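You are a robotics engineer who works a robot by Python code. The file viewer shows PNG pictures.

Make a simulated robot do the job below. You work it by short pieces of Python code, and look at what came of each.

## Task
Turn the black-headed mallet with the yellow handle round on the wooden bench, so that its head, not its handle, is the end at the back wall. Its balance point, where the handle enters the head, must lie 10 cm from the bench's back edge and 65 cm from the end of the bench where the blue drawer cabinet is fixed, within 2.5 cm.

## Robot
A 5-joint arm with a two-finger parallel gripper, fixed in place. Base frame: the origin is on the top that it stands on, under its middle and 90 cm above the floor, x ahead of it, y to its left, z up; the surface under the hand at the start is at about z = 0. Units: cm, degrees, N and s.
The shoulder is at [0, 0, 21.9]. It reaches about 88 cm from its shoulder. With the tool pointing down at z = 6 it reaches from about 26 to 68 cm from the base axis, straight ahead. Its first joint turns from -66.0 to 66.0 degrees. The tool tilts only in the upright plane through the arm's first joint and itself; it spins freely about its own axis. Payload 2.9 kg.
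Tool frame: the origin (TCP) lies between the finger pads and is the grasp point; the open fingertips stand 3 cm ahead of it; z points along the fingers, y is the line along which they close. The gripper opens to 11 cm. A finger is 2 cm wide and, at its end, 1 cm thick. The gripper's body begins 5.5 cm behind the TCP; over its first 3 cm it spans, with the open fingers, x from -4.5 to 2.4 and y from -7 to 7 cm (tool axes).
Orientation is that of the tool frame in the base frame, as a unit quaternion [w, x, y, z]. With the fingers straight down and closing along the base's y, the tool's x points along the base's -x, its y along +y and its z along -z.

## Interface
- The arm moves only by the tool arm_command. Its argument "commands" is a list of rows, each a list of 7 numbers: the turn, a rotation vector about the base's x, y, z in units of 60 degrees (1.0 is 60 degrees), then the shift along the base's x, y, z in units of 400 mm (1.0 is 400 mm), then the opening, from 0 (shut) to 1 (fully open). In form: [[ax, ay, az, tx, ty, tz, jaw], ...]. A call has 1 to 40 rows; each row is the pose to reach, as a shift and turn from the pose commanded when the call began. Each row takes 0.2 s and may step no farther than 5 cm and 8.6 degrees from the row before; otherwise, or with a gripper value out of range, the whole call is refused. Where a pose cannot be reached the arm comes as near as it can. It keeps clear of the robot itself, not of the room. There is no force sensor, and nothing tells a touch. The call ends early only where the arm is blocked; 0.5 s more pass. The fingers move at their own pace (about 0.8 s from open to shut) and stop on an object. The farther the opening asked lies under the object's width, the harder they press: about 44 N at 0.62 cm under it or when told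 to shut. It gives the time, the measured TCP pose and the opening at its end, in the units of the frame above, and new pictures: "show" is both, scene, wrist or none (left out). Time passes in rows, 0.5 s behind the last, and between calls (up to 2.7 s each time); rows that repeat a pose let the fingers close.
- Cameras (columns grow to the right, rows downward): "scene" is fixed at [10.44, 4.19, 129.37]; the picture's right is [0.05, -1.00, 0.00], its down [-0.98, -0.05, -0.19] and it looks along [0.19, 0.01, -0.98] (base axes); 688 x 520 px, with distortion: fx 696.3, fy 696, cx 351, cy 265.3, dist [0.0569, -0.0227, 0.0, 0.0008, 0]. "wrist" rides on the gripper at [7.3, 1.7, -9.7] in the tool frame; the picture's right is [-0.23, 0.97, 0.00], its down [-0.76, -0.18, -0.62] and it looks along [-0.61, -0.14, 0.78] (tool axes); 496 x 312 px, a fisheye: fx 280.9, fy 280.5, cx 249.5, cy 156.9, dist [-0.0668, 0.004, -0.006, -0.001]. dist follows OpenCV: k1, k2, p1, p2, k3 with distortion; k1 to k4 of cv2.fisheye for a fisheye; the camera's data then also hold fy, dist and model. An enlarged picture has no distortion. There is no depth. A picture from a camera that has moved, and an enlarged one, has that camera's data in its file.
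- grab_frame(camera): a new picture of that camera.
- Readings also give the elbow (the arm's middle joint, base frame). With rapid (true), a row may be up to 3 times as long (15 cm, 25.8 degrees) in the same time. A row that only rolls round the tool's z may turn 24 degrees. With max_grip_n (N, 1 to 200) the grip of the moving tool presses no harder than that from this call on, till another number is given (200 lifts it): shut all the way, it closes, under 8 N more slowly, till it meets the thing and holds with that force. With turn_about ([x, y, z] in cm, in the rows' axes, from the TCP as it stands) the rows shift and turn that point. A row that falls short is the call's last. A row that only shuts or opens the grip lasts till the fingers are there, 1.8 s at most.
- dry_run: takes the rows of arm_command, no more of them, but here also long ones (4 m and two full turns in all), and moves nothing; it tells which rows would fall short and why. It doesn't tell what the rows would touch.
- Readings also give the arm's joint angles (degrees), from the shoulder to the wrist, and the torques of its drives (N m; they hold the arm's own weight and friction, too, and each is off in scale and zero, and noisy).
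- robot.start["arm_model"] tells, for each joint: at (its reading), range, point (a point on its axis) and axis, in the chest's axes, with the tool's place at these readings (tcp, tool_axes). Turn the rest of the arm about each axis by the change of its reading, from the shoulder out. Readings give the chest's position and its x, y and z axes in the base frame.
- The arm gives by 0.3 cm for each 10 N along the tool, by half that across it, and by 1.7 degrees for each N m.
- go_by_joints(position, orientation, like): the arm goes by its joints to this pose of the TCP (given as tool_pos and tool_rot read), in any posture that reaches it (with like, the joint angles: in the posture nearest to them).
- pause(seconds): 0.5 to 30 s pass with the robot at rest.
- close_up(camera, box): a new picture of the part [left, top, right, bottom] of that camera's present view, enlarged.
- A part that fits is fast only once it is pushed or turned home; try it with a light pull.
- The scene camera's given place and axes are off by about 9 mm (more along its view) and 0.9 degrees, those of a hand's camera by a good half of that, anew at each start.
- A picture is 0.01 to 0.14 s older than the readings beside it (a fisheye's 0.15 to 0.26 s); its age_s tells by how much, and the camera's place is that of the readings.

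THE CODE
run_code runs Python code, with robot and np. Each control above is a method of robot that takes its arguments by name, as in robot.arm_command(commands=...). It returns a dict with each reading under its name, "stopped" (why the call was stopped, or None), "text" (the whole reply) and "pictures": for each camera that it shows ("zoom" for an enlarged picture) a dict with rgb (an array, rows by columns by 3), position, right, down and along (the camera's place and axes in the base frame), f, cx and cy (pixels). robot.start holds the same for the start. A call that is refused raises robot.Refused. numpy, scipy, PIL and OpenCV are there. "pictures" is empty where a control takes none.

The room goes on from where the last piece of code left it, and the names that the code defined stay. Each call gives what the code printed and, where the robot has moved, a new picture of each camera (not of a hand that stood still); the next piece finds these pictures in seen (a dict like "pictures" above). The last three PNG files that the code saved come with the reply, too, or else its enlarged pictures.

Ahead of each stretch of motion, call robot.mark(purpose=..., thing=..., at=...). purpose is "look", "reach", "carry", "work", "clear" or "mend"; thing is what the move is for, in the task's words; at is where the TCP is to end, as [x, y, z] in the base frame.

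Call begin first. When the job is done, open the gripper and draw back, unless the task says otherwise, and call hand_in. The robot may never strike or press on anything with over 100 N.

Request:
begin()

```text
The code runs in /workdir/runs/start0.
clock: 0.0
tool_pos: [47.27, 4.7, 23.58]
tool_rot: [0.0, 0.0, 1.0, 0.0]
width: 10.96
joint angles: [-5.7, 20.6, 0.0, 89.9, 0.0, 69.5, 5.7]
joint torques: [0.24, -11.33, -0.42, -5.16, -0.02, 0.03, 0.01]
elbow: [14.85, 1.54, 52.87]
chest position: [-0.04, 0.07, 21.93]
chest axes: [[1.0, 0.0, 0.0], [0.0, 1.0, 0.0], [0.0, 0.0, 1.0]]
at 0 s; pictures: scene, wrist
```

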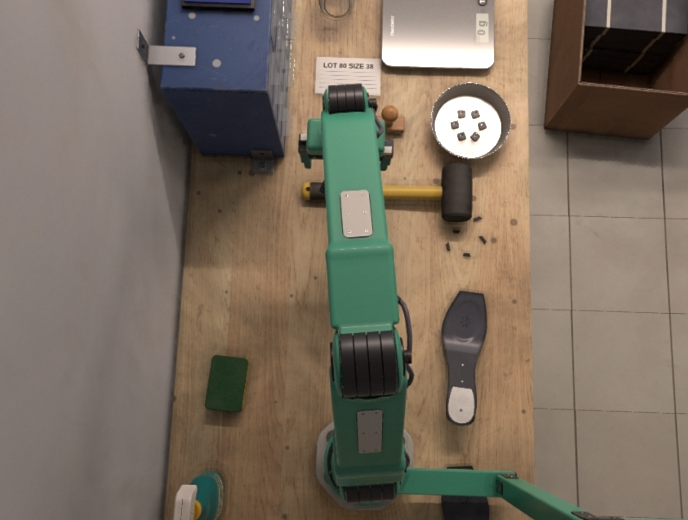

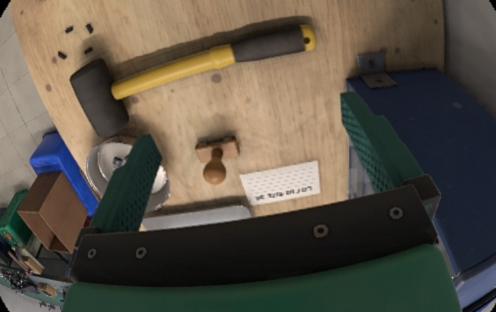

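```python
import pprint
s=robot.start
for k,v in s.items():
    if k!='pictures': print(k, v)
for c,p in s['pictures'].items():
    print(c,{k:v for k,v in p.items() if k!='rgb'})
from PIL import Image
Image.fromarray(s['pictures']['scene']['rgb']).resize((1376,1040),Image.LANCZOS).save('scene0.png')
Image.fromarray(s['pictures']['wrist']['rgb']).resize((1488,936),Image.LANCZOS).save('wrist0.png')
```

```text
stopped None
text clock: 0.0
tool_pos: [47.27, 4.7, 23.58]
tool_rot: [0.0, 0.0, 1.0, 0.0]
width: 10.96
joint angles: [-5.7, 20.6, 0.0, 89.9, 0.0, 69.5, 5.7]
joint torques: [0.24, -11.33, -0.42, -5.16, -0.02, 0.03, 0.01]
elbow: [14.85, 1.54, 52.87]
chest position: [-0.04, 0.07, 21.93]
chest axes: [[1.0, 0.0, 0.0], [0.0, 1.0, 0.0], [0.0, 0.0, 1.0]]
clock 0.0
tool_pos [47.27, 4.7, 23.58]
tool_rot [0.0, 0.0, 1.0, 0.0]
width 10.96
joint angles [-5.7, 20.6, 0.0, 89.9, 0.0, 69.5, 5.7]
joint torques [0.24, -11.33, -0.42, -5.16, -0.02, 0.03, 0.01]
elbow [14.85, 1.54, 52.87]
chest position [-0.04, 0.07, 21.93]
chest axes [[1.0, 0.0, 0.0], [0.0, 1.0, 0.0], [0.0, 0.0, 1.0]]
arm_model {'at': [-5.7, 20.57, 0.0, 89.91, 0.0, 69.52, 5.7], 'range': [[-64.0, 64.0], [-84.0, 118.0], [0.0, 0.0], [2.0, 147.0], [0.0, 0.0], [-107.0, 124.0], [-172.0, 172.0]], 'point': [[0.0, 0.0, -11.9], [0.0, 0.0, 0.0], [3.57, 0.36, 9.55], [14.59, 1.46, 30.81], [25.75, 2.57, 29.73], [47.3, 4.72, 21.64], [47.3, 4.72, 15.04]], 'axis': [[0.0, 0.0, -1.0], [-0.0993, 0.9951, 0.0], [0.0, 0.0, 0.0], [-0.0993, 0.9951, 0.0], [0.0, 0.0, 0.0], [-0.0993, 0.9951, 0.0], [0.0001, 0.0, -1.0]], 'slides': [False, False, False, False, False, False, False], 'tcp': [47.3, 4.72, 1.54], 'tool_axes': [[-1.0, 0.0, -0.0001], [0.0, 1.0, 0.0], [0.0001, 0.0, -1.0]]}
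scene {'position': array([ 10.44,   4.19, 129.37]), 'right': array([ 0.0488, -0.9988,  0.    ]), 'down': array([-0.9809, -0.048 , -0.1884]), 'along': array([ 0.1882,  0.0092, -0.9821]), 'f': 696.3, 'cx': 351.0, 'cy': 265.3, 'fy': 696.0, 'dist': array([ 0.0569, -0.0227,  0.    ,  0.0008,  0.    ]), 'model': 'radial', 'age_s': 0.034}
wrist {'position': array([40.13,  6.42, 33.19]), 'right': array([2.259e-01, 9.741e-01, 3.000e-04]), 'down': array([ 0.7625, -0.177 ,  0.6223]), 'along': array([ 0.6063, -0.1403, -0.7828]), 'f': 280.9, 'cx': 249.5, 'cy': 156.9, 'fy': 280.5, 'dist': array([-0.0668,  0.004 , -0.006 , -0.001 ]), 'model': 'fisheye', 'age_s': 0.26}
at 0 s; pictures: scene0.png, wrist0.png
```

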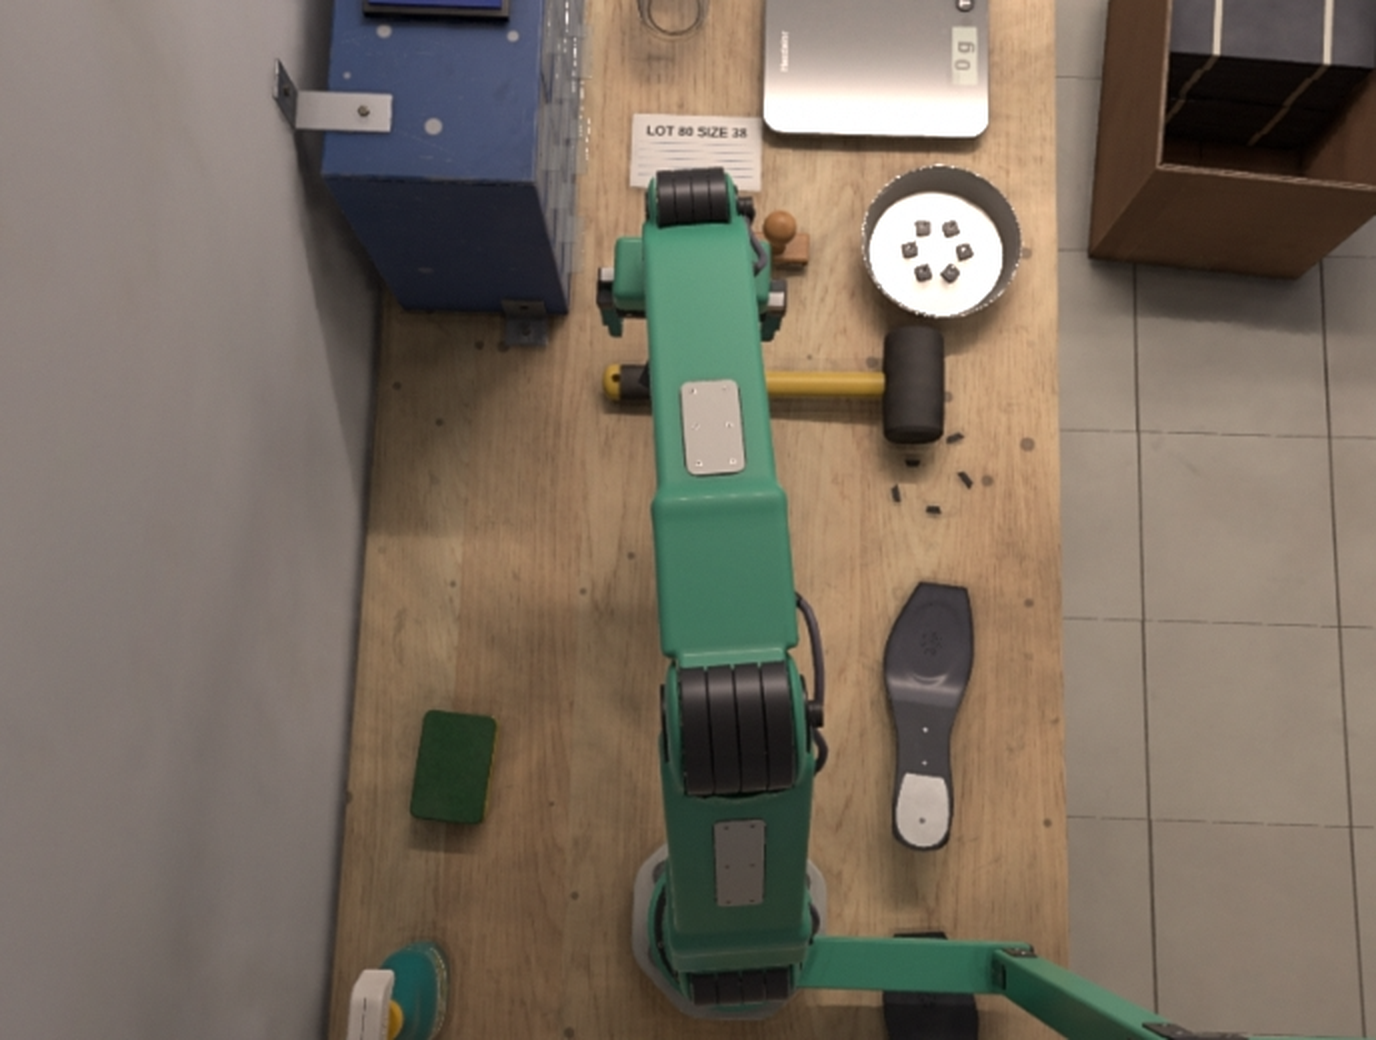

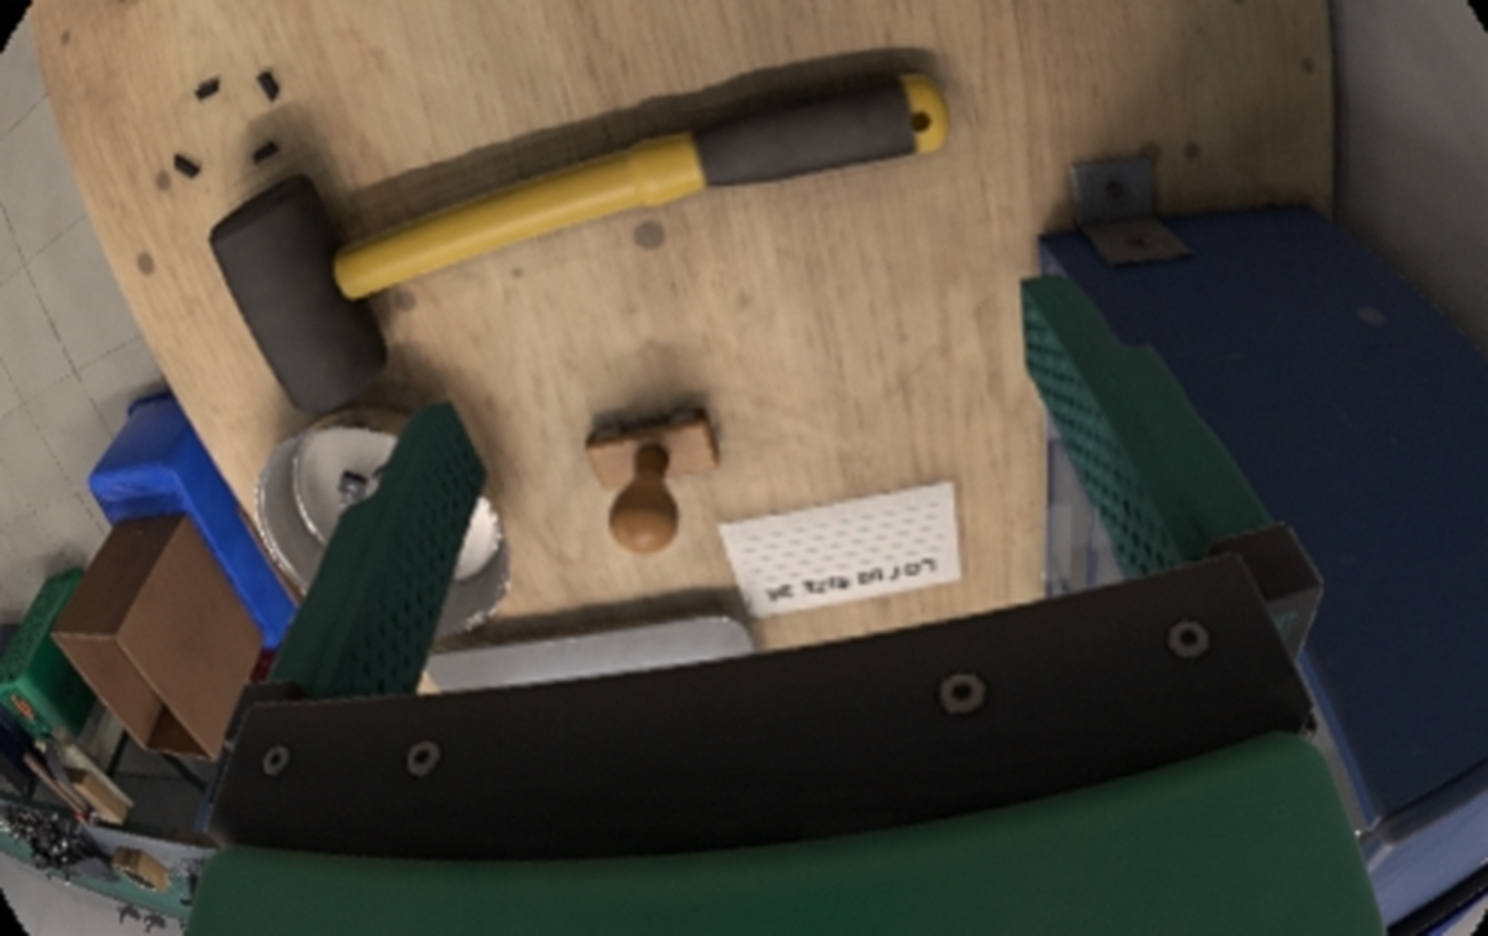

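```python
import cv2
from scipy.spatial.transform import Rotation as Rot
def ray(p,uv):
    uv=np.array(uv,float).reshape(-1,1,2)
    K=np.array([[p['f'],0,p['cx']],[0,p.get('fy',p['f']),p['cy']],[0,0,1]])
    if p.get('model')=='fisheye':
        x=(uv[:,0,0]-K[0,2])/K[0,0]; y=(uv[:,0,1]-K[1,2])/K[1,1]
        td=np.hypot(x,y); t=td.copy(); k=p['dist']
        for _ in range(30):
            fv=t*(1+k[0]*t**2+k[1]*t**4+k[2]*t**6+k[3]*t**8)-td
            d=1+3*k[0]*t**2+5*k[1]*t**4+7*k[2]*t**6+9*k[3]*t**8
            t=t-fv/d
        c=np.stack([np.sin(t)*x/np.maximum(td,1e-9),np.sin(t)*y/np.maximum(td,1e-9),np.cos(t)],1)
    else:
        d=p.get('dist'); d=np.zeros(5) if d is None else np.array(d,float)
        n=cv2.undistortPoints(uv,K,d).reshape(-1,2)
        c=np.c_[n,np.ones(len(n))]
    R=np.stack([p['right'],p['down'],p['along']],1)
    r=c@R.T
    return r/np.linalg.norm(r,axis=1,keepdims=True)
def bp(p,uv,z=0):
    r=ray(p,uv); o=np.array(p['position'])
    t=(z-o[2])/r[:,2]
    return o+r*t[:,None]
def proj(p,P):
    P=np.array(P,float).reshape(-1,3)
    R=np.stack([p['right'],p['down'],p['along']],1)
    c=(P-p['position'])@R
    fy=p.get('fy',p['f'])
    if p.get('model')=='fisheye':
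        r=np.hypot(c[:,0],c[:,1]); t=np.arctan2(r,c[:,2]); k=p['dist']
        td=t*(1+k[0]*t**2+k[1]*t**4+k[2]*t**6+k[3]*t**8)
        return np.stack([p['cx']+p['f']*td*c[:,0]/r,p['cy']+fy*td*c[:,1]/r],1)
    K=np.array([[p['f'],0,p['cx']],[0,fy,p['cy']],[0,0,1]])
    d=p.get('dist'); d=np.zeros(5) if d is None else np.array(d,float)
    return cv2.projectPoints(c,np.zeros(3),np.zeros(3),K,d)[0].reshape(-1,2)
np.set_printoptions(precision=2,suppress=True,linewidth=150)
S0=s['pictures']['scene']; W0=s['pictures']['wrist']
def sp(u,v,k): return [(u+.5)/k-.5,(v+.5)/k-.5]
for n,(u,v,z) in dict(back1=(383,300,0),back2=(366,540,0),back3=(346,800,0),back4=(331,1030,0),front1=(1055,10,0),front2=(1058,400,0),front3=(1066,800,0),front4=(1069,930,0),
   hend=(603,381,1.5),neck=(884,384,2.7),headA=(914,326,2.7),headB=(914,443,2.7),headout=(944,385,2.7),cabL=(401,310,0),cabR=(568,313,0),brk=(525,346,0),
   sponge1=(428,711,3),sponge2=(496,716,3),sponge3=(484,824,3),stampR=(808,266,0),card1=(633,115,0),card2=(760,118,0),card3=(760,191,0),card4=(630,188,0),base=(728,930,0),scale1=(765,130,2),scale2=(988,135,2)).items():
    print(n,bp(S0,sp(u,v,2),z)[0])
print()
for n,(u,v,z) in dict(back1=(1332,20,0),back2=(1334,190,0),front1=(38,40,0),front2=(100,250,0),front3=(170,390,0),hend=(948,112,1.5),neck=(342,272,2.7),cabR=(1041,236,0),cabL=(1310,206,0),brk=(1110,160,0),card1=(960,579,0),card2=(752,616,0),card3=(720,524,0),card4=(952,482,0)).items():
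    print(n,bp(W0,sp(u,v,3),z)[0])
z1=robot.close_up(camera='scene',box=[280,130,520,280])
z2=robot.close_up(camera='scene',box=[120,0,360,200])
print({k:v for k,v in z1['pictures']['zoom'].items() if k!='rgb'},z1['pictures']['zoom']['rgb'].shape)
```

```text
back1 [56.59 37.58  0.  ]
back2 [32.83 37.03  0.  ]
back3 [ 8.82 36.51  0.  ]
back4 [-10.88  35.78   0.  ]
front1 [ 90.37 -27.43   0.  ]
front2 [ 49.69 -28.01   0.  ]
front3 [ 12.03 -28.72   0.  ]
front4 [  0.72 -28.91   0.  ]
hend [49.05 15.58  1.5 ]
neck [ 49.67 -11.04   2.7 ]
headA [ 55.53 -13.73   2.7 ]
headB [ 44.07 -13.98   2.7 ]
headout [ 49.84 -16.67   2.7 ]
cabL [55.67 35.75  0.  ]
cabR [56.19 19.54  0.  ]
brk [52.64 23.48  0.  ]
sponge1 [16.99 29.23  3.  ]
sponge2 [16.83 23.1   3.  ]
sponge3 [ 7.33 23.41  3.  ]
stampR [62.15 -3.62  0.  ]
card1 [77.15 14.41  0.  ]
card2 [77.45  1.73  0.  ]
card3 [69.73  1.4   0.  ]
card4 [69.42 14.26  0.  ]
base [-0.89  1.36  0.  ]
scale1 [75.18  1.23  2.  ]
scale2 [ 75.62 -20.56   2.  ]

back1 [45.72 33.02  0.  ]
back2 [54.89 33.01  0.  ]
front1 [ 28.38 -29.99   0.  ]
front2 [ 42.57 -30.79   0.  ]
front3 [ 52.38 -30.79   0.  ]
hend [49.06 12.24  1.5 ]
neck [ 48.99 -13.72   2.7 ]
cabR [55.79 15.99  0.  ]
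cabL [55.71 31.32  0.  ]
brk [52.53 19.6   0.  ]
card1 [76.36 10.57  0.  ]
card2 [76.49 -1.85  0.  ]
card3 [68.94 -1.85  0.  ]
card4 [68.89 10.58  0.  ]
{'position': array([ 10.44,   4.19, 129.37]), 'right': array([ 0.05, -1.  ,  0.  ]), 'down': array([-0.98, -0.05, -0.19]), 'along': array([ 0.19,  0.01, -0.98]), 'f': 2002.4, 'cx': 203.9, 'cy': 430.9, 'age_s': 0.034} (516, 688, 3)
at 0 s; pictures: 002_zoom.png, 003_zoom.png
```

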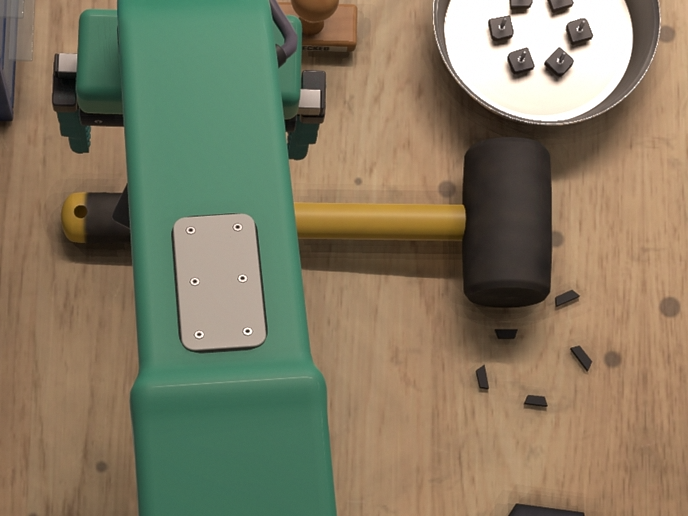

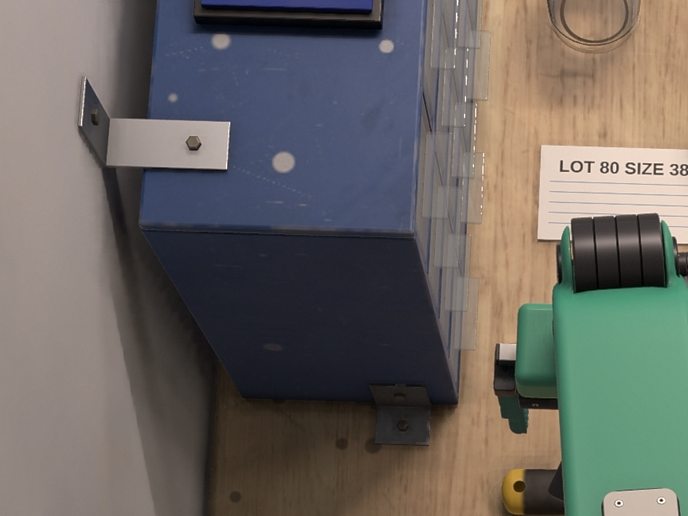

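```python
import os,glob
def cu(cam,box):
    return robot.close_up(camera=cam,box=box)['pictures']['zoom']
ZS0=[cu('scene',b) for b in ([150,0,350,150],[340,0,540,150],[150,130,350,280],[340,130,540,280],[150,260,350,410],[350,260,550,410],[140,370,340,520],[300,370,500,520])]
ZW0=[cu('wrist',b) for b in ([10,0,170,150],[140,0,330,120],[300,0,470,110],[170,110,340,220],[0,170,130,312])]
for z in ZW0: print(z['rgb'].shape,z['f'],z['cx'],z['cy'],z['along'],z['position'])
R0=Rot.from_quat([0,1,0,0])
def toolR(yaw): return Rot.from_euler('z',yaw,degrees=True)*R0
Rc=np.stack([W0['right'],W0['down'],W0['along']],1)
Rtc=R0.as_matrix().T@Rc; ptc=R0.as_matrix().T@(W0['position']-np.array(s['tool_pos']))
print(Rtc,ptc)
def wcam(pos,yaw):
    R=toolR(yaw).as_matrix(); C=R@Rtc
    d=dict(W0); d.update(position=np.array(pos)+R@ptc,right=C[:,0],down=C[:,1],along=C[:,2]); return d
import matplotlib; matplotlib.use('Agg')
im=cv2.resize(W0['rgb'],None,fx=2,fy=2).copy()
cols=[(255,0,0),(0,255,0),(0,255,255),(255,255,0),(255,0,255)]
for (pos,yaw),c in zip([((48,-1,23.6),-30),((48.3,-3,23.6),-45),((48.6,-6,23.6),-60),((49,-9,23.6),-75)],cols):
    cam=wcam(pos,yaw)
    for X in (95,110):
        uv=proj(cam,[[X,y,0] for y in (-31,-20,-10,0,10,16)])
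        print(yaw,X,uv.round().tolist())
        cv2.polylines(im,[(uv*2).astype(np.int32)],False,c,1)
Image.fromarray(im).save('pred.png')
```

```text
(496, 496, 3) 234.1 501.8 501.8 [ 0.61 -0.14 -0.78] [40.13  6.42 33.19]
(496, 496, 3) 597.4 290.4 496.0 [ 0.61 -0.14 -0.78] [40.13  6.42 33.19]
(496, 496, 3) 407.3 -75.4 486.2 [ 0.61 -0.14 -0.78] [40.13  6.42 33.19]
(496, 496, 3) 771.5 230.5 223.3 [ 0.61 -0.14 -0.78] [40.13  6.42 33.19]
(496, 496, 3) 236.9 507.8 -12.2 [ 0.61 -0.14 -0.78] [40.13  6.42 33.19]
[[-0.23 -0.76 -0.61]
 [ 0.97 -0.18 -0.14]
 [-0.   -0.62  0.78]] [ 7.14  1.72 -9.61]
Traceback (most recent call last):
  File "code3", line 16, in <module>
    import matplotlib; matplotlib.use('Agg')
    ^^^^^^^^^^^^^^^^^
ModuleNotFoundError: No module named 'matplotlib'
at 0 s; pictures: 014_zoom.png, 015_zoom.png, 016_zoom.png
```

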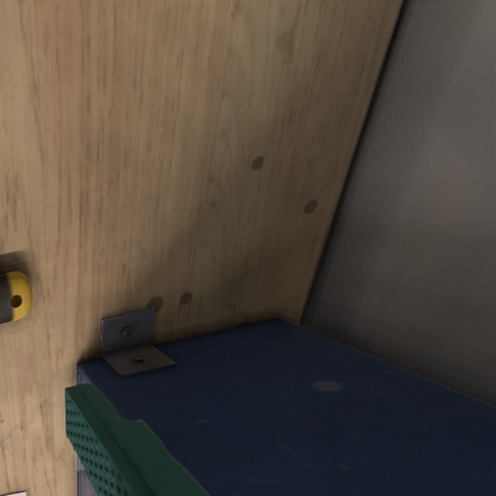

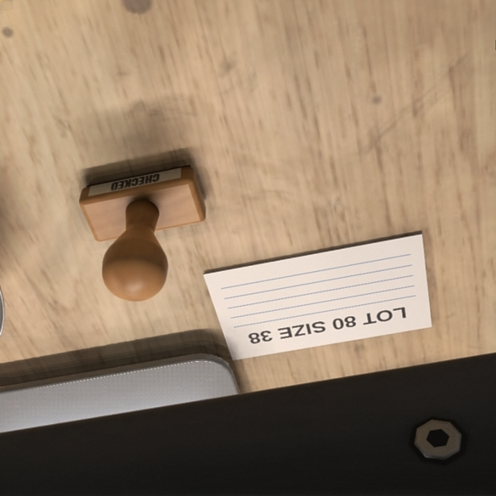

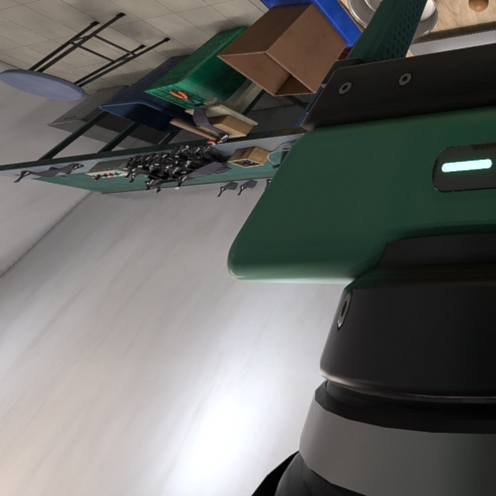

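```python
im=cv2.resize(W0['rgb'],None,fx=2,fy=2).copy()
cols=[(255,0,0),(0,255,0),(0,255,255),(255,255,0),(255,0,255)]
for (pos,yaw),c in zip([((48,-1,23.6),-30),((48.3,-3,23.6),-45),((48.6,-6,23.6),-60),((49,-9,23.6),-75)],cols):
    cam=wcam(pos,yaw)
    for X in (95,110):
        uv=proj(cam,[[X,y,0] for y in (-31,-20,-10,0,10,16)])
        print(yaw,X,uv.round().tolist())
        cv2.polylines(im,[(uv*2).astype(np.int32)],False,c,1)
Image.fromarray(im).save('pred.png')
Image.fromarray(np.hstack([ZW0[0]['rgb'],ZW0[1]['rgb']])).save('w01.png')
Image.fromarray(np.hstack([ZS0[0]['rgb'],ZS0[1]['rgb']])).save('s01.png')
```

```text
-30 95 [[290.0, 269.0], [328.0, 252.0], [365.0, 233.0], [403.0, 210.0], [440.0, 186.0], [460.0, 170.0]]
-30 110 [[320.0, 284.0], [354.0, 270.0], [386.0, 254.0], [418.0, 235.0], [449.0, 215.0], [466.0, 202.0]]
-45 95 [[352.0, 252.0], [386.0, 227.0], [419.0, 200.0], [452.0, 169.0], [481.0, 136.0], [497.0, 116.0]]
-45 110 [[385.0, 262.0], [415.0, 241.0], [443.0, 218.0], [470.0, 192.0], [495.0, 165.0], [509.0, 149.0]]
-60 95 [[411.0, 220.0], [440.0, 186.0], [466.0, 150.0], [490.0, 111.0], [508.0, 71.0], [515.0, 48.0]]
-60 110 [[445.0, 224.0], [470.0, 195.0], [492.0, 166.0], [512.0, 133.0], [527.0, 100.0], [534.0, 81.0]]
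-75 95 [[461.0, 173.0], [481.0, 131.0], [496.0, 88.0], [506.0, 42.0], [508.0, -2.0], [506.0, -25.0]]
-75 110 [[493.0, 173.0], [511.0, 137.0], [523.0, 101.0], [532.0, 63.0], [533.0, 27.0], [531.0, 7.0]]
at 0 s; pictures: pred.png, w01.png, s01.png
```

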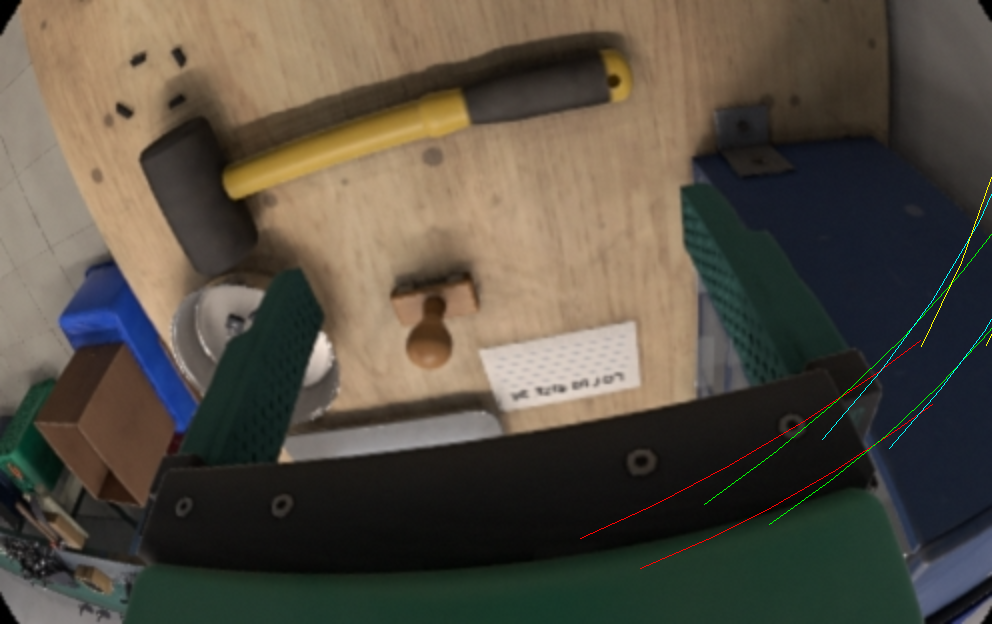

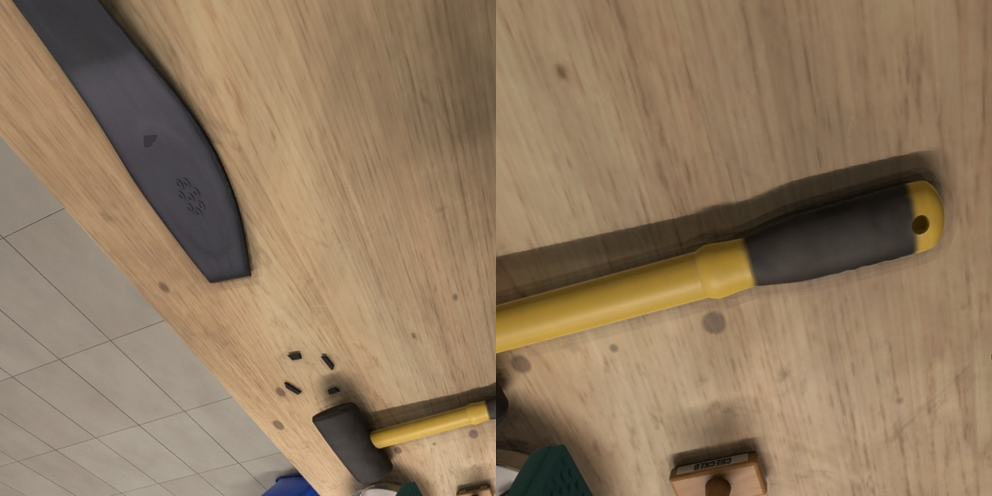

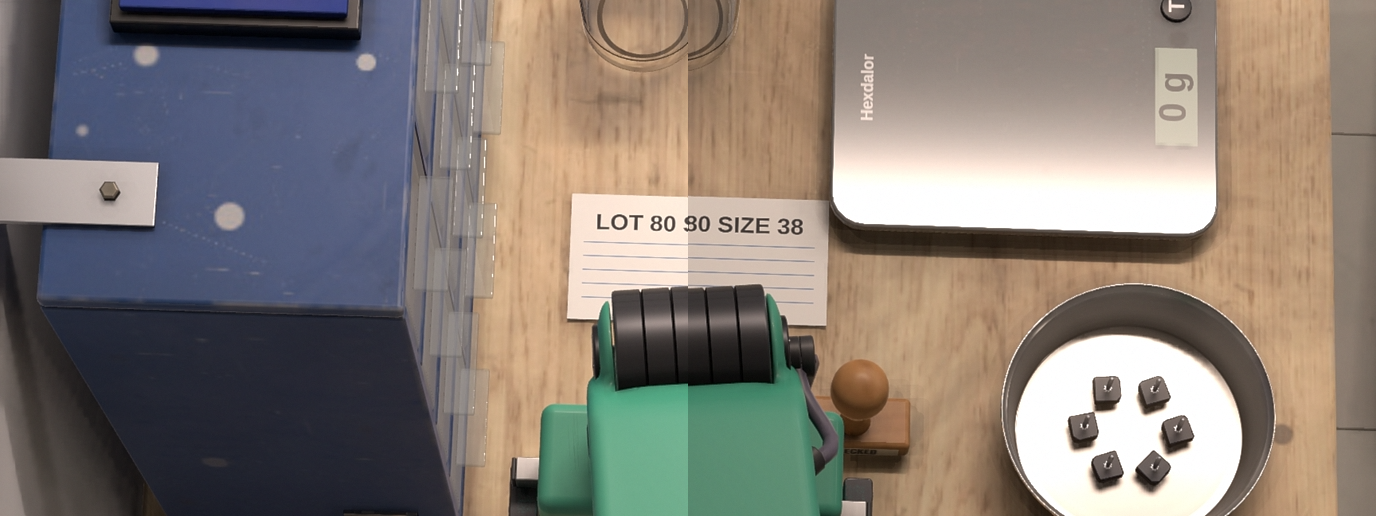

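```python
cmd=dict(pos=np.array([47.28,4.71,23.52]),yaw=0.0,jaw=1.0)
def rows_from(pts):
    return [[0,0,(y-cmd['yaw'])/60,*((np.array(p)-cmd['pos'])/40),float(j)] for p,y,j in pts]
def go(pts,**kw):
    r=robot.arm_command(commands=[[float(x) for x in row] for row in rows_from(pts)],**kw)
    p,y,j=pts[-1]; cmd.update(pos=np.array(p,float),yaw=y,jaw=j)
    print(r['text']); return r
def ease(n):
    t=np.arange(1,n+1)/n
    return 0.5*t+0.5*(1-np.cos(np.pi*t))/2
tgt=np.array([48.3,-4.5,23.0])
pts=[(cmd['pos']+(tgt-cmd['pos'])*e,-50*e,1-0.45*e) for e in ease(8)]
robot.mark(purpose='reach',thing='black-headed mallet with the yellow handle',at=tgt.tolist())
r1=go(pts,show='both')
W1=robot.grab_frame(camera='wrist')['pictures']['wrist']; S1=r1['pictures']['scene']
zE=cu('wrist',[410,110,496,230])
Image.fromarray(W1['rgb']).resize((1488,936),Image.LANCZOS).save('wrist1.png')
Image.fromarray(zE['rgb']).resize((992,992),Image.LANCZOS).save('end1.png')
```

```text
clock: 2.1
tool_pos: [48.39, -4.43, 22.91]
tool_rot: [-0.002, 0.422, 0.907, 0.0]
width: 6.04
joint angles: [5.3, 22.5, 0.0, 88.0, 0.0, 69.5, 44.6]
joint torques: [0.48, -11.37, -0.14, -5.4, 0.02, -0.02, 0.08]
elbow: [15.51, -1.53, 52.21]
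joints allow a turn about the tool's z of: [120.0, -210.0]
chest position: [-0.04, 0.07, 21.93]
chest axes: [[1.0, 0.0, 0.0], [0.0, 1.0, 0.0], [0.0, 0.0, 1.0]]
at 2 s; pictures: scene, wrist, wrist1.png, end1.png
```

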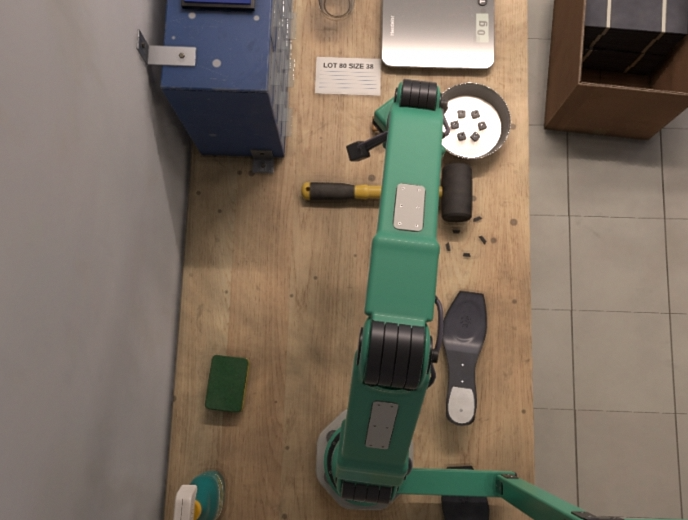

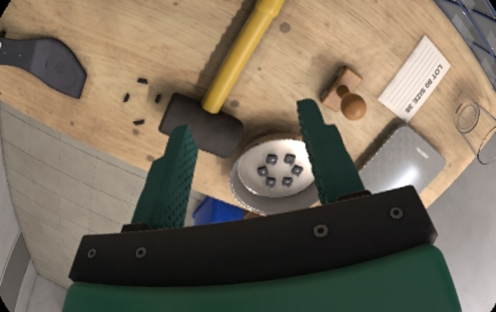

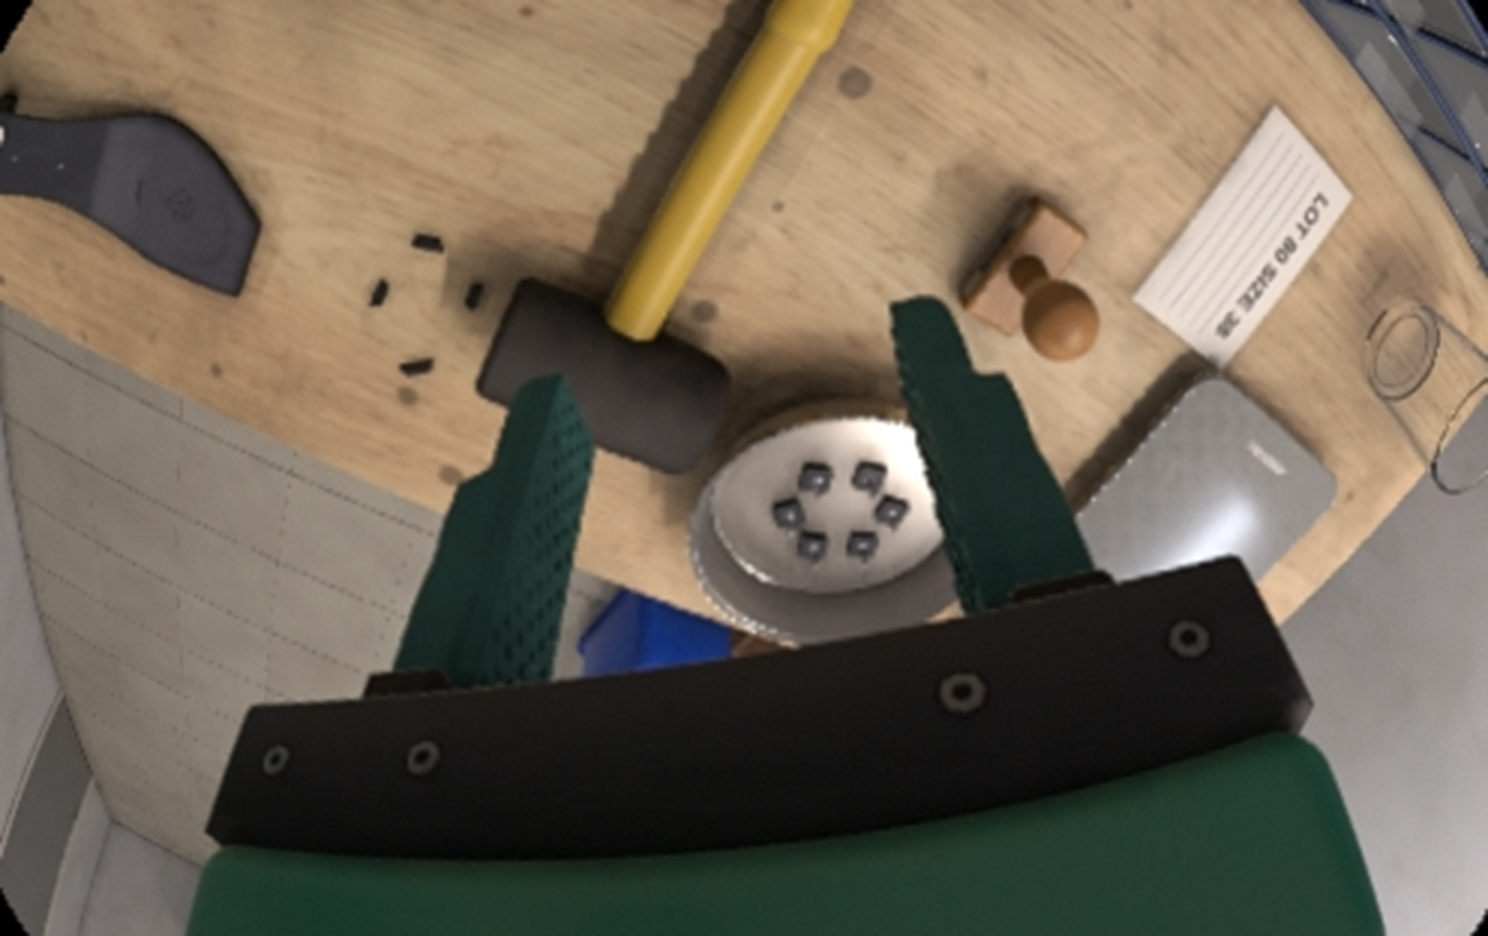

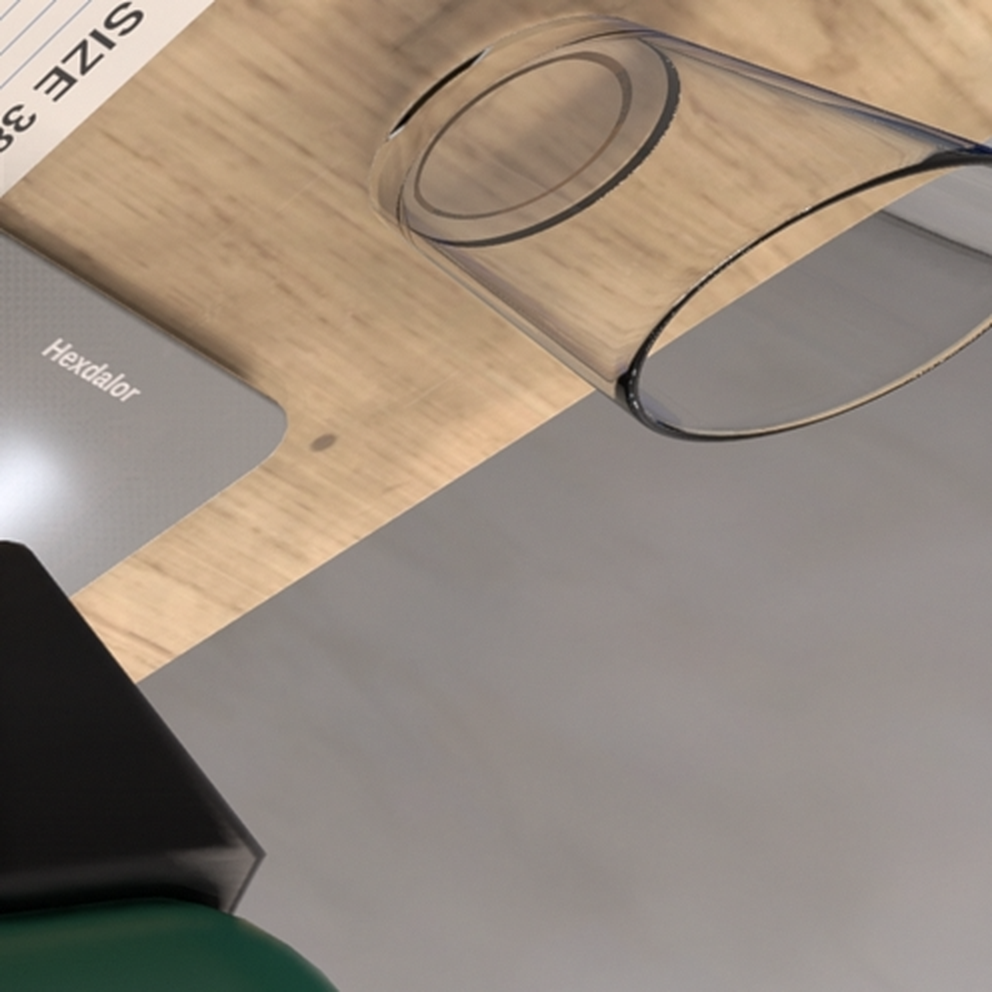

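```python
print('end raw',bp(zE,[sp(140,681,2),sp(350,546,2),sp(595,390,2)]))
ZW1=[cu('wrist',b) for b in ([0,20,110,130],[90,0,210,120],[190,0,310,120],[290,0,410,120],[370,20,490,140],[120,100,240,220])]+[zE]
ZS1=[cu('scene',b) for b in ([280,0,440,120],[400,0,560,120],[160,130,320,250],[280,110,440,230],[400,130,560,250],[400,220,560,340],[160,230,320,350],[260,220,420,340])]
RES=0.08; X0,X1,Y0,Y1=5,110,-36,40
gx=np.arange(X1,X0,-RES); gy=np.arange(Y1,Y0,-RES)
GX,GY=np.meshgrid(gx,gy,indexing='ij'); G=np.stack([GX,GY,0*GX],-1).reshape(-1,3)
def projfast(p,P):
    R=np.stack([p['right'],p['down'],p['along']],1)
    c=(P-p['position'])@R
    z=np.maximum(c[:,2],1e-3)
    return np.stack([p['cx']+p['f']*c[:,0]/z,p['cy']+p['f']*c[:,1]/z],1)
def ortho(ps,z=0):
    out=np.zeros(GX.shape+(3,),np.uint8); idx=-np.ones(GX.shape,int)
    GG=G+[0,0,z]
    for i in np.argsort([p['f'] for p in ps]):
        p=ps[i]; uv=projfast(p,GG).reshape(GX.shape+(2,)).astype(np.float32)
        h,w=p['rgb'].shape[:2]
        m=(uv[...,0]>2)&(uv[...,0]<w-3)&(uv[...,1]>2)&(uv[...,1]<h-3)
        o=cv2.remap(p['rgb'],uv[...,0],uv[...,1],cv2.INTER_LINEAR)
        out[m]=o[m]; idx[m]=i
    return out,idx
OW0,iW0=ortho(ZW0[:4]); OW1,iW1=ortho(ZW1); OS,iS=ortho(ZS1)
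Image.fromarray(OW0).save('ow0.png');Image.fromarray(OW1).save('ow1.png');Image.fromarray(OS).save('os.png')
print(W1['position'],W1['along'],ZW1[0]['position'],r1['pictures']['wrist']['position'])
```

```text
end raw [[ 98.35 -16.02   0.  ]
 [ 98.43  -7.56   0.  ]
 [ 98.57   0.51   0.  ]]
[45.04  2.32 32.7 ] [ 0.28 -0.55 -0.78] [45.04  2.32 32.7 ] [45.04  2.32 32.7 ]
at 2 s; pictures: ow0.png, ow1.png, os.png
```

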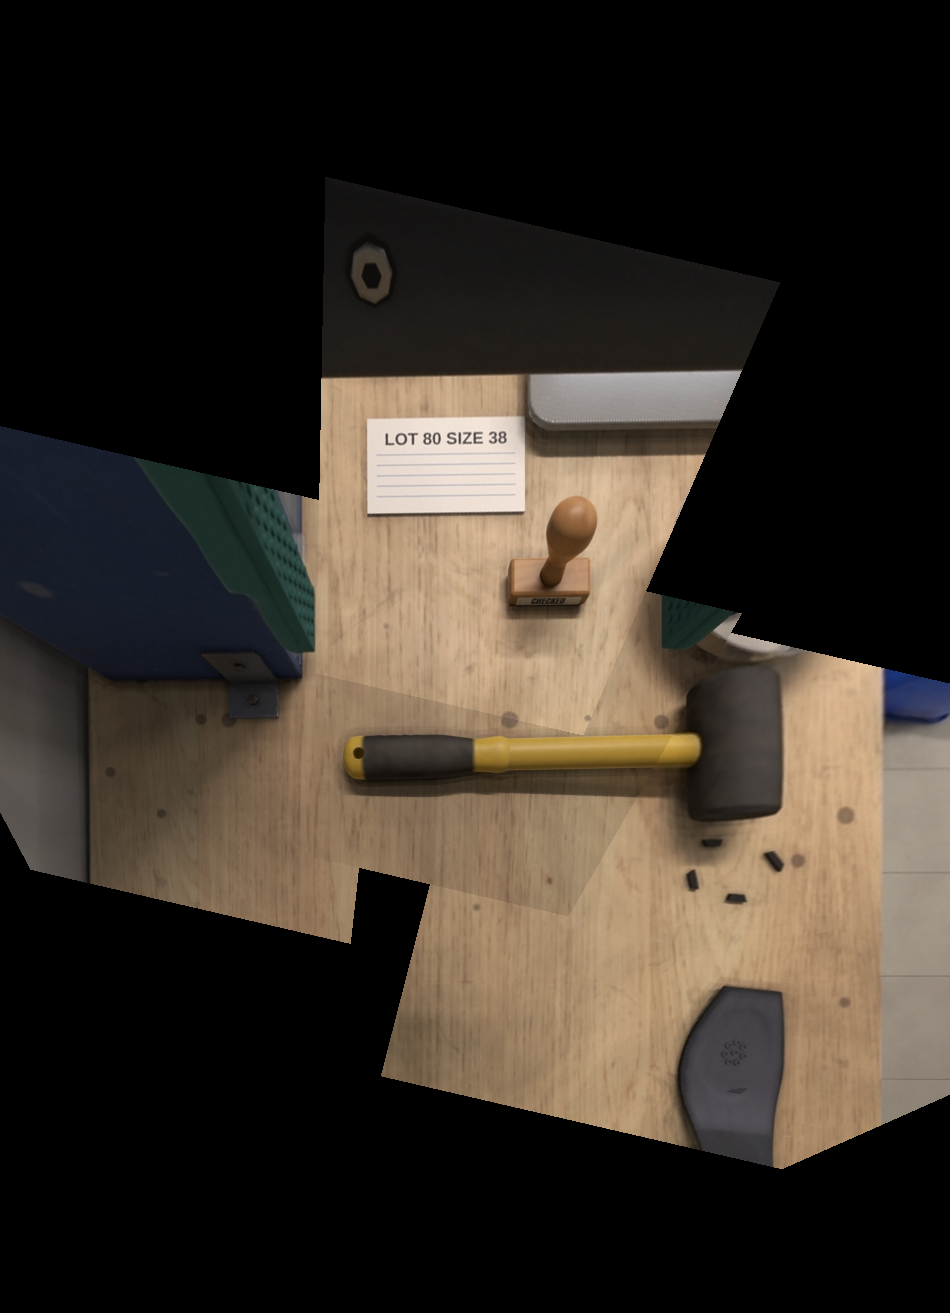

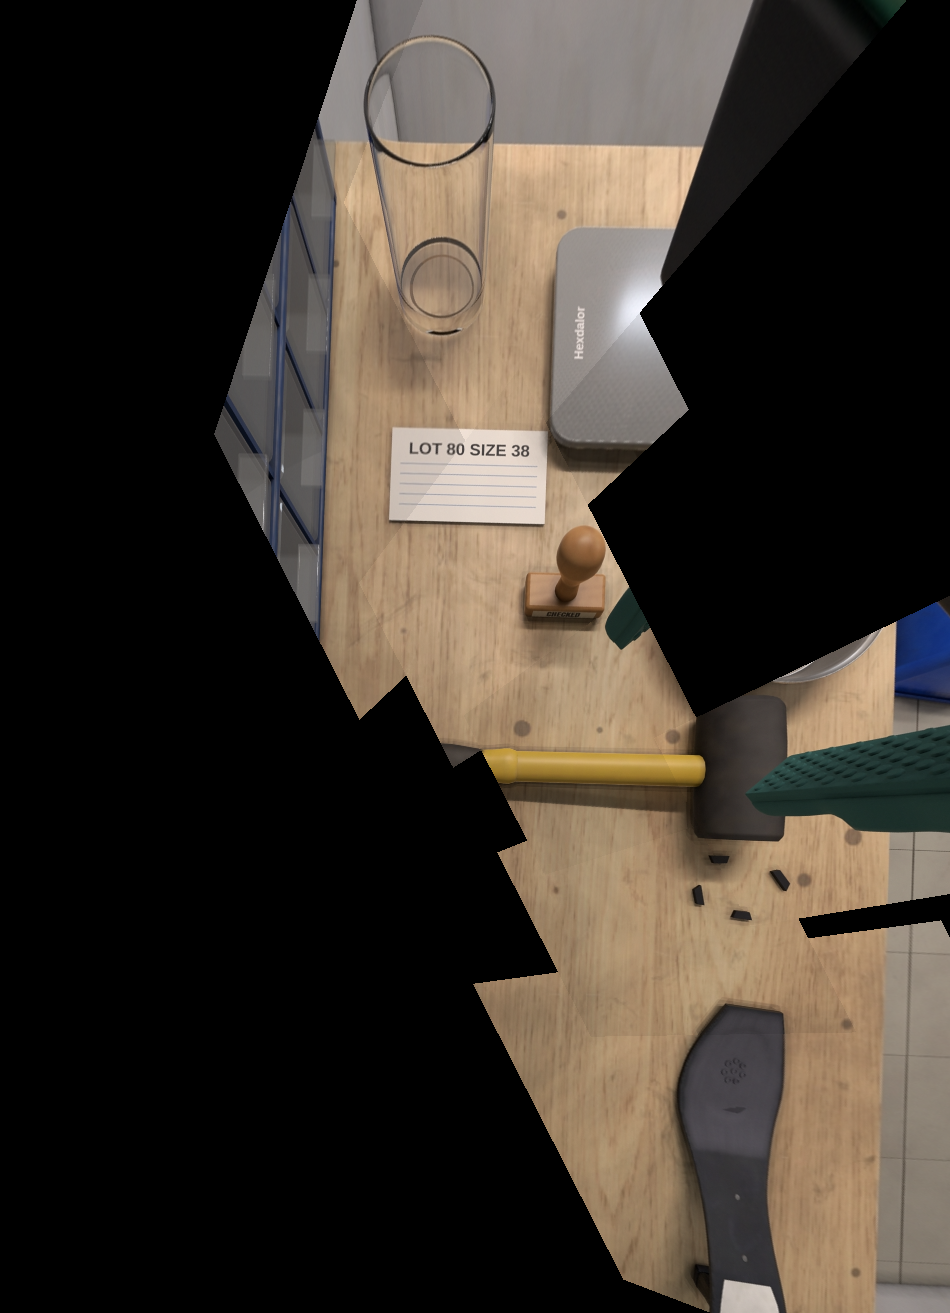

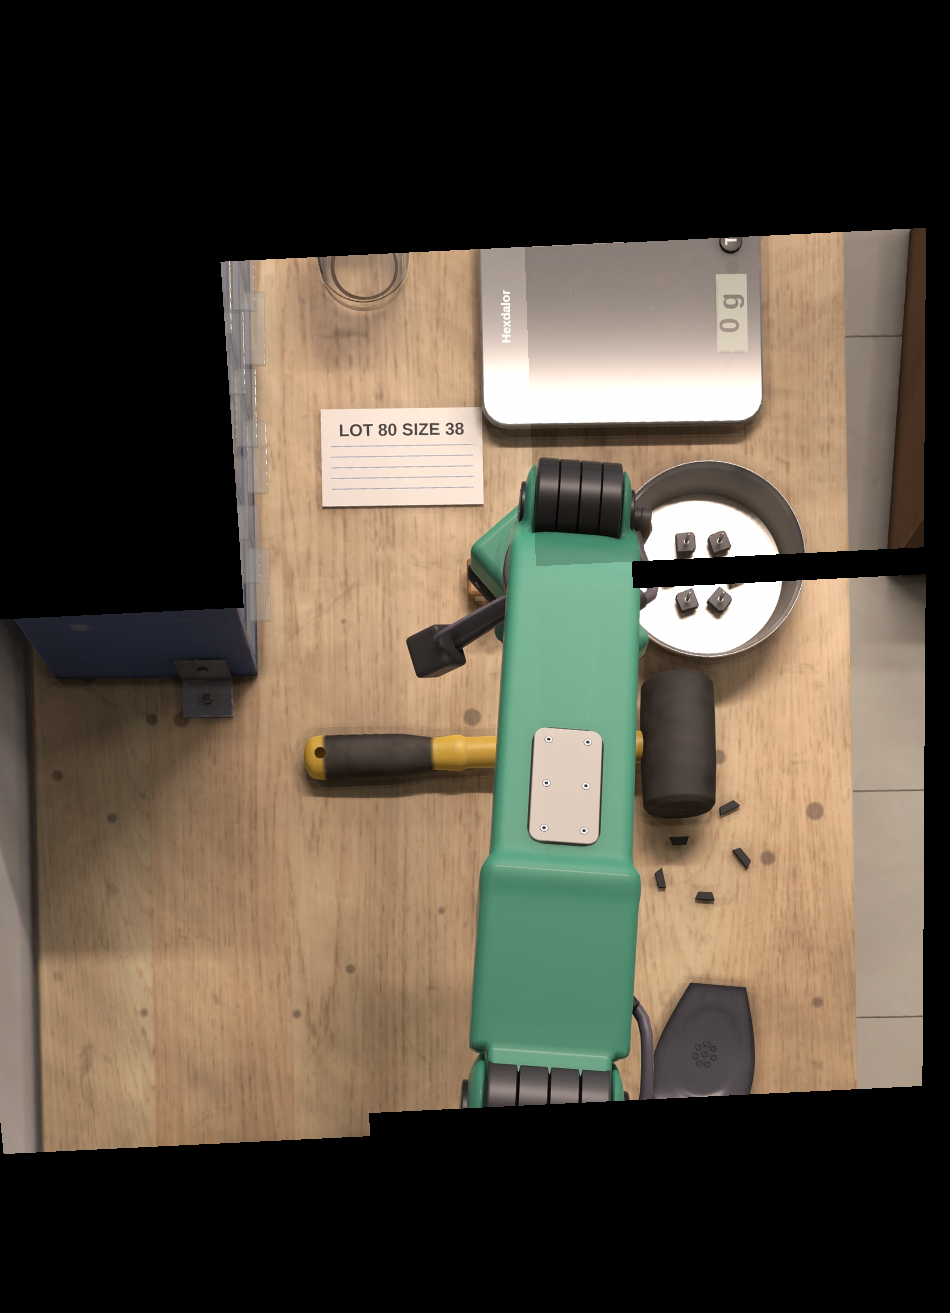

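```python
from scipy.optimize import least_squares
def pix2w(uv): 
    uv=np.array(uv,float).reshape(-1,2); return np.c_[X1-uv[:,1]*RES,Y1-uv[:,0]*RES,np.zeros(len(uv))]
def hp(o):
    g=cv2.cvtColor(o,cv2.COLOR_RGB2GRAY).astype(np.float32)+5
    g=np.log(g); return cv2.GaussianBlur(g,(0,0),1.3)-cv2.GaussianBlur(g,(0,0),7)
def woodmask(o):
    h=cv2.cvtColor(cv2.GaussianBlur(o,(0,0),1),cv2.COLOR_RGB2HSV)
    return ((h[...,0]>=8)&(h[...,0]<=20)&(h[...,1]>45)&(h[...,1]<140)&(h[...,2]>55)).astype(np.uint8)
def match(A,B,pa,pb,half=24,sr=7,step=30,th=0.6):
    H,_=cv2.findHomography(np.float32(pa),np.float32(pb),0)
    Bw=cv2.warpPerspective(B,H,(A.shape[1],A.shape[0]),flags=cv2.INTER_LINEAR|cv2.WARP_INVERSE_MAP)
    a,b=hp(A),hp(Bw); m=cv2.erode(woodmask(A)&woodmask(Bw),np.ones((2*half+11,)*2,np.uint8))
    out=[]
    for v in range(half+sr+1,A.shape[0]-half-sr-1,step):
        for u in range(half+sr+1,A.shape[1]-half-sr-1,step):
            if not m[v,u]: continue
            c=cv2.matchTemplate(b[v-half-sr:v+half+sr+1,u-half-sr:u+half+sr+1],a[v-half:v+half+1,u-half:u+half+1],cv2.TM_CCOEFF_NORMED)
            j,i=np.unravel_index(c.argmax(),c.shape)
            if c.max()<th or min(i,j)==0 or max(i,j)==2*sr: continue
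            dx=0.5*(c[j,i-1]-c[j,i+1])/(c[j,i-1]-2*c[j,i]+c[j,i+1]); dy=0.5*(c[j-1,i]-c[j+1,i])/(c[j-1,i]-2*c[j,i]+c[j+1,i])
            q=cv2.perspectiveTransform(np.float32([[[u+i-sr+dx,v+j-sr+dy]]]),H)[0,0]
            out.append((u,v,q[0],q[1],c.max()))
    out=np.array(out)
    H2,inl=cv2.findHomography(np.float32(out[:,:2]),np.float32(out[:,2:4]),cv2.RANSAC,1.5)
    print(len(out),inl.sum(), 'rms px',np.sqrt(np.mean((cv2.perspectiveTransform(np.float32(out[inl[:,0]>0,None,:2]),H2)[:,0]-out[inl[:,0]>0,2:4])**2)))
    return out[inl[:,0]>0]
# hand-picked seeds: card corners, spots
w0=dict(c1=(367,419),c2=(524,416),c3=(524,511),c4=(368,513),a=(509,719),b=(846,815),c=(798,860),d=(845,1002),e=(549,881),f=(661,722),g=(110,772),h=(161,813),i=(201,719),j=(476,907))
w1=dict(c1=(393,428),c2=(547,431),c3=(544,523),c4=(389,520),a=(522,728),b=(853,837),c=(804,880),d=(847,1024),e=(556,890),f=(673,737))
sc=dict(c1=(321,409),c2=(482,407),c3=(483,503),c4=(323,506),a=(472,717),b=(815,811),c=(767,858),d=(817,1001),g=(57,775),h=(111,818),i=(152,719),j=(441,910))
def seeds(a,b):
    k=[x for x in a if x in b]; return [a[x] for x in k],[b[x] for x in k]
OS0,_=ortho(ZS0)
M01=match(OW0,OW1,*seeds(w0,w1)); M0S=match(OW0,OS,*seeds(w0,sc)); M1S=match(OW1,OS,*seeds(w1,sc)); M1S0=match(OW1,OS0,*seeds(w1,sc)); M0S0=match(OW0,OS0,*seeds(w0,sc))
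vis=OW1.copy()
for M,c in ((M1S,(255,0,0)),(M1S0,(0,0,255))):
    for m in M: cv2.circle(vis,(int(m[0]),int(m[1])),4,c,1)
for m in M01: cv2.circle(vis,(int(m[2]),int(m[3])),3,(0,255,0),-1)
Image.fromarray(vis).save('vis.png')
ZF=[cu('wrist',b) for b in ([150,105,220,175],[275,85,345,155])]
Image.fromarray(np.hstack([z['rgb'] for z in ZF])).resize((1488,744),Image.LANCZOS).save('fing.png')
for z in ZF:
    Rt=toolR(-50).as_matrix()
    print(proj(z,[np.array(r1['tool_pos'])+Rt@np.array([x,y,3]) for y in (-3.02,-4.02,3.02,4.02) for x in (1,-1)])*1.5)
```

```text
71 68 rms px 0.178299742936976
73 72 rms px 0.19786624520206403
36 36 rms px 0.23581480364337862
51 48 rms px 0.231775939736198
73 73 rms px 0.14363927376003424
[[ 423.06  119.8 ]
 [ 547.98  417.23]
 [ 247.72  156.65]
 [ 384.93  448.65]
 [1558.51 -118.86]
 [1598.09  214.93]
 [1760.22 -161.25]
 [1783.59  179.2 ]]
[[ -846.47   330.03]
 [ -723.1    623.77]
 [-1019.62   366.43]
 [ -884.12   654.79]
 [  274.86    94.35]
 [  313.95   423.98]
 [  474.06    52.48]
 [  497.14   388.69]]
at 2 s; pictures: vis.png, fing.png
```

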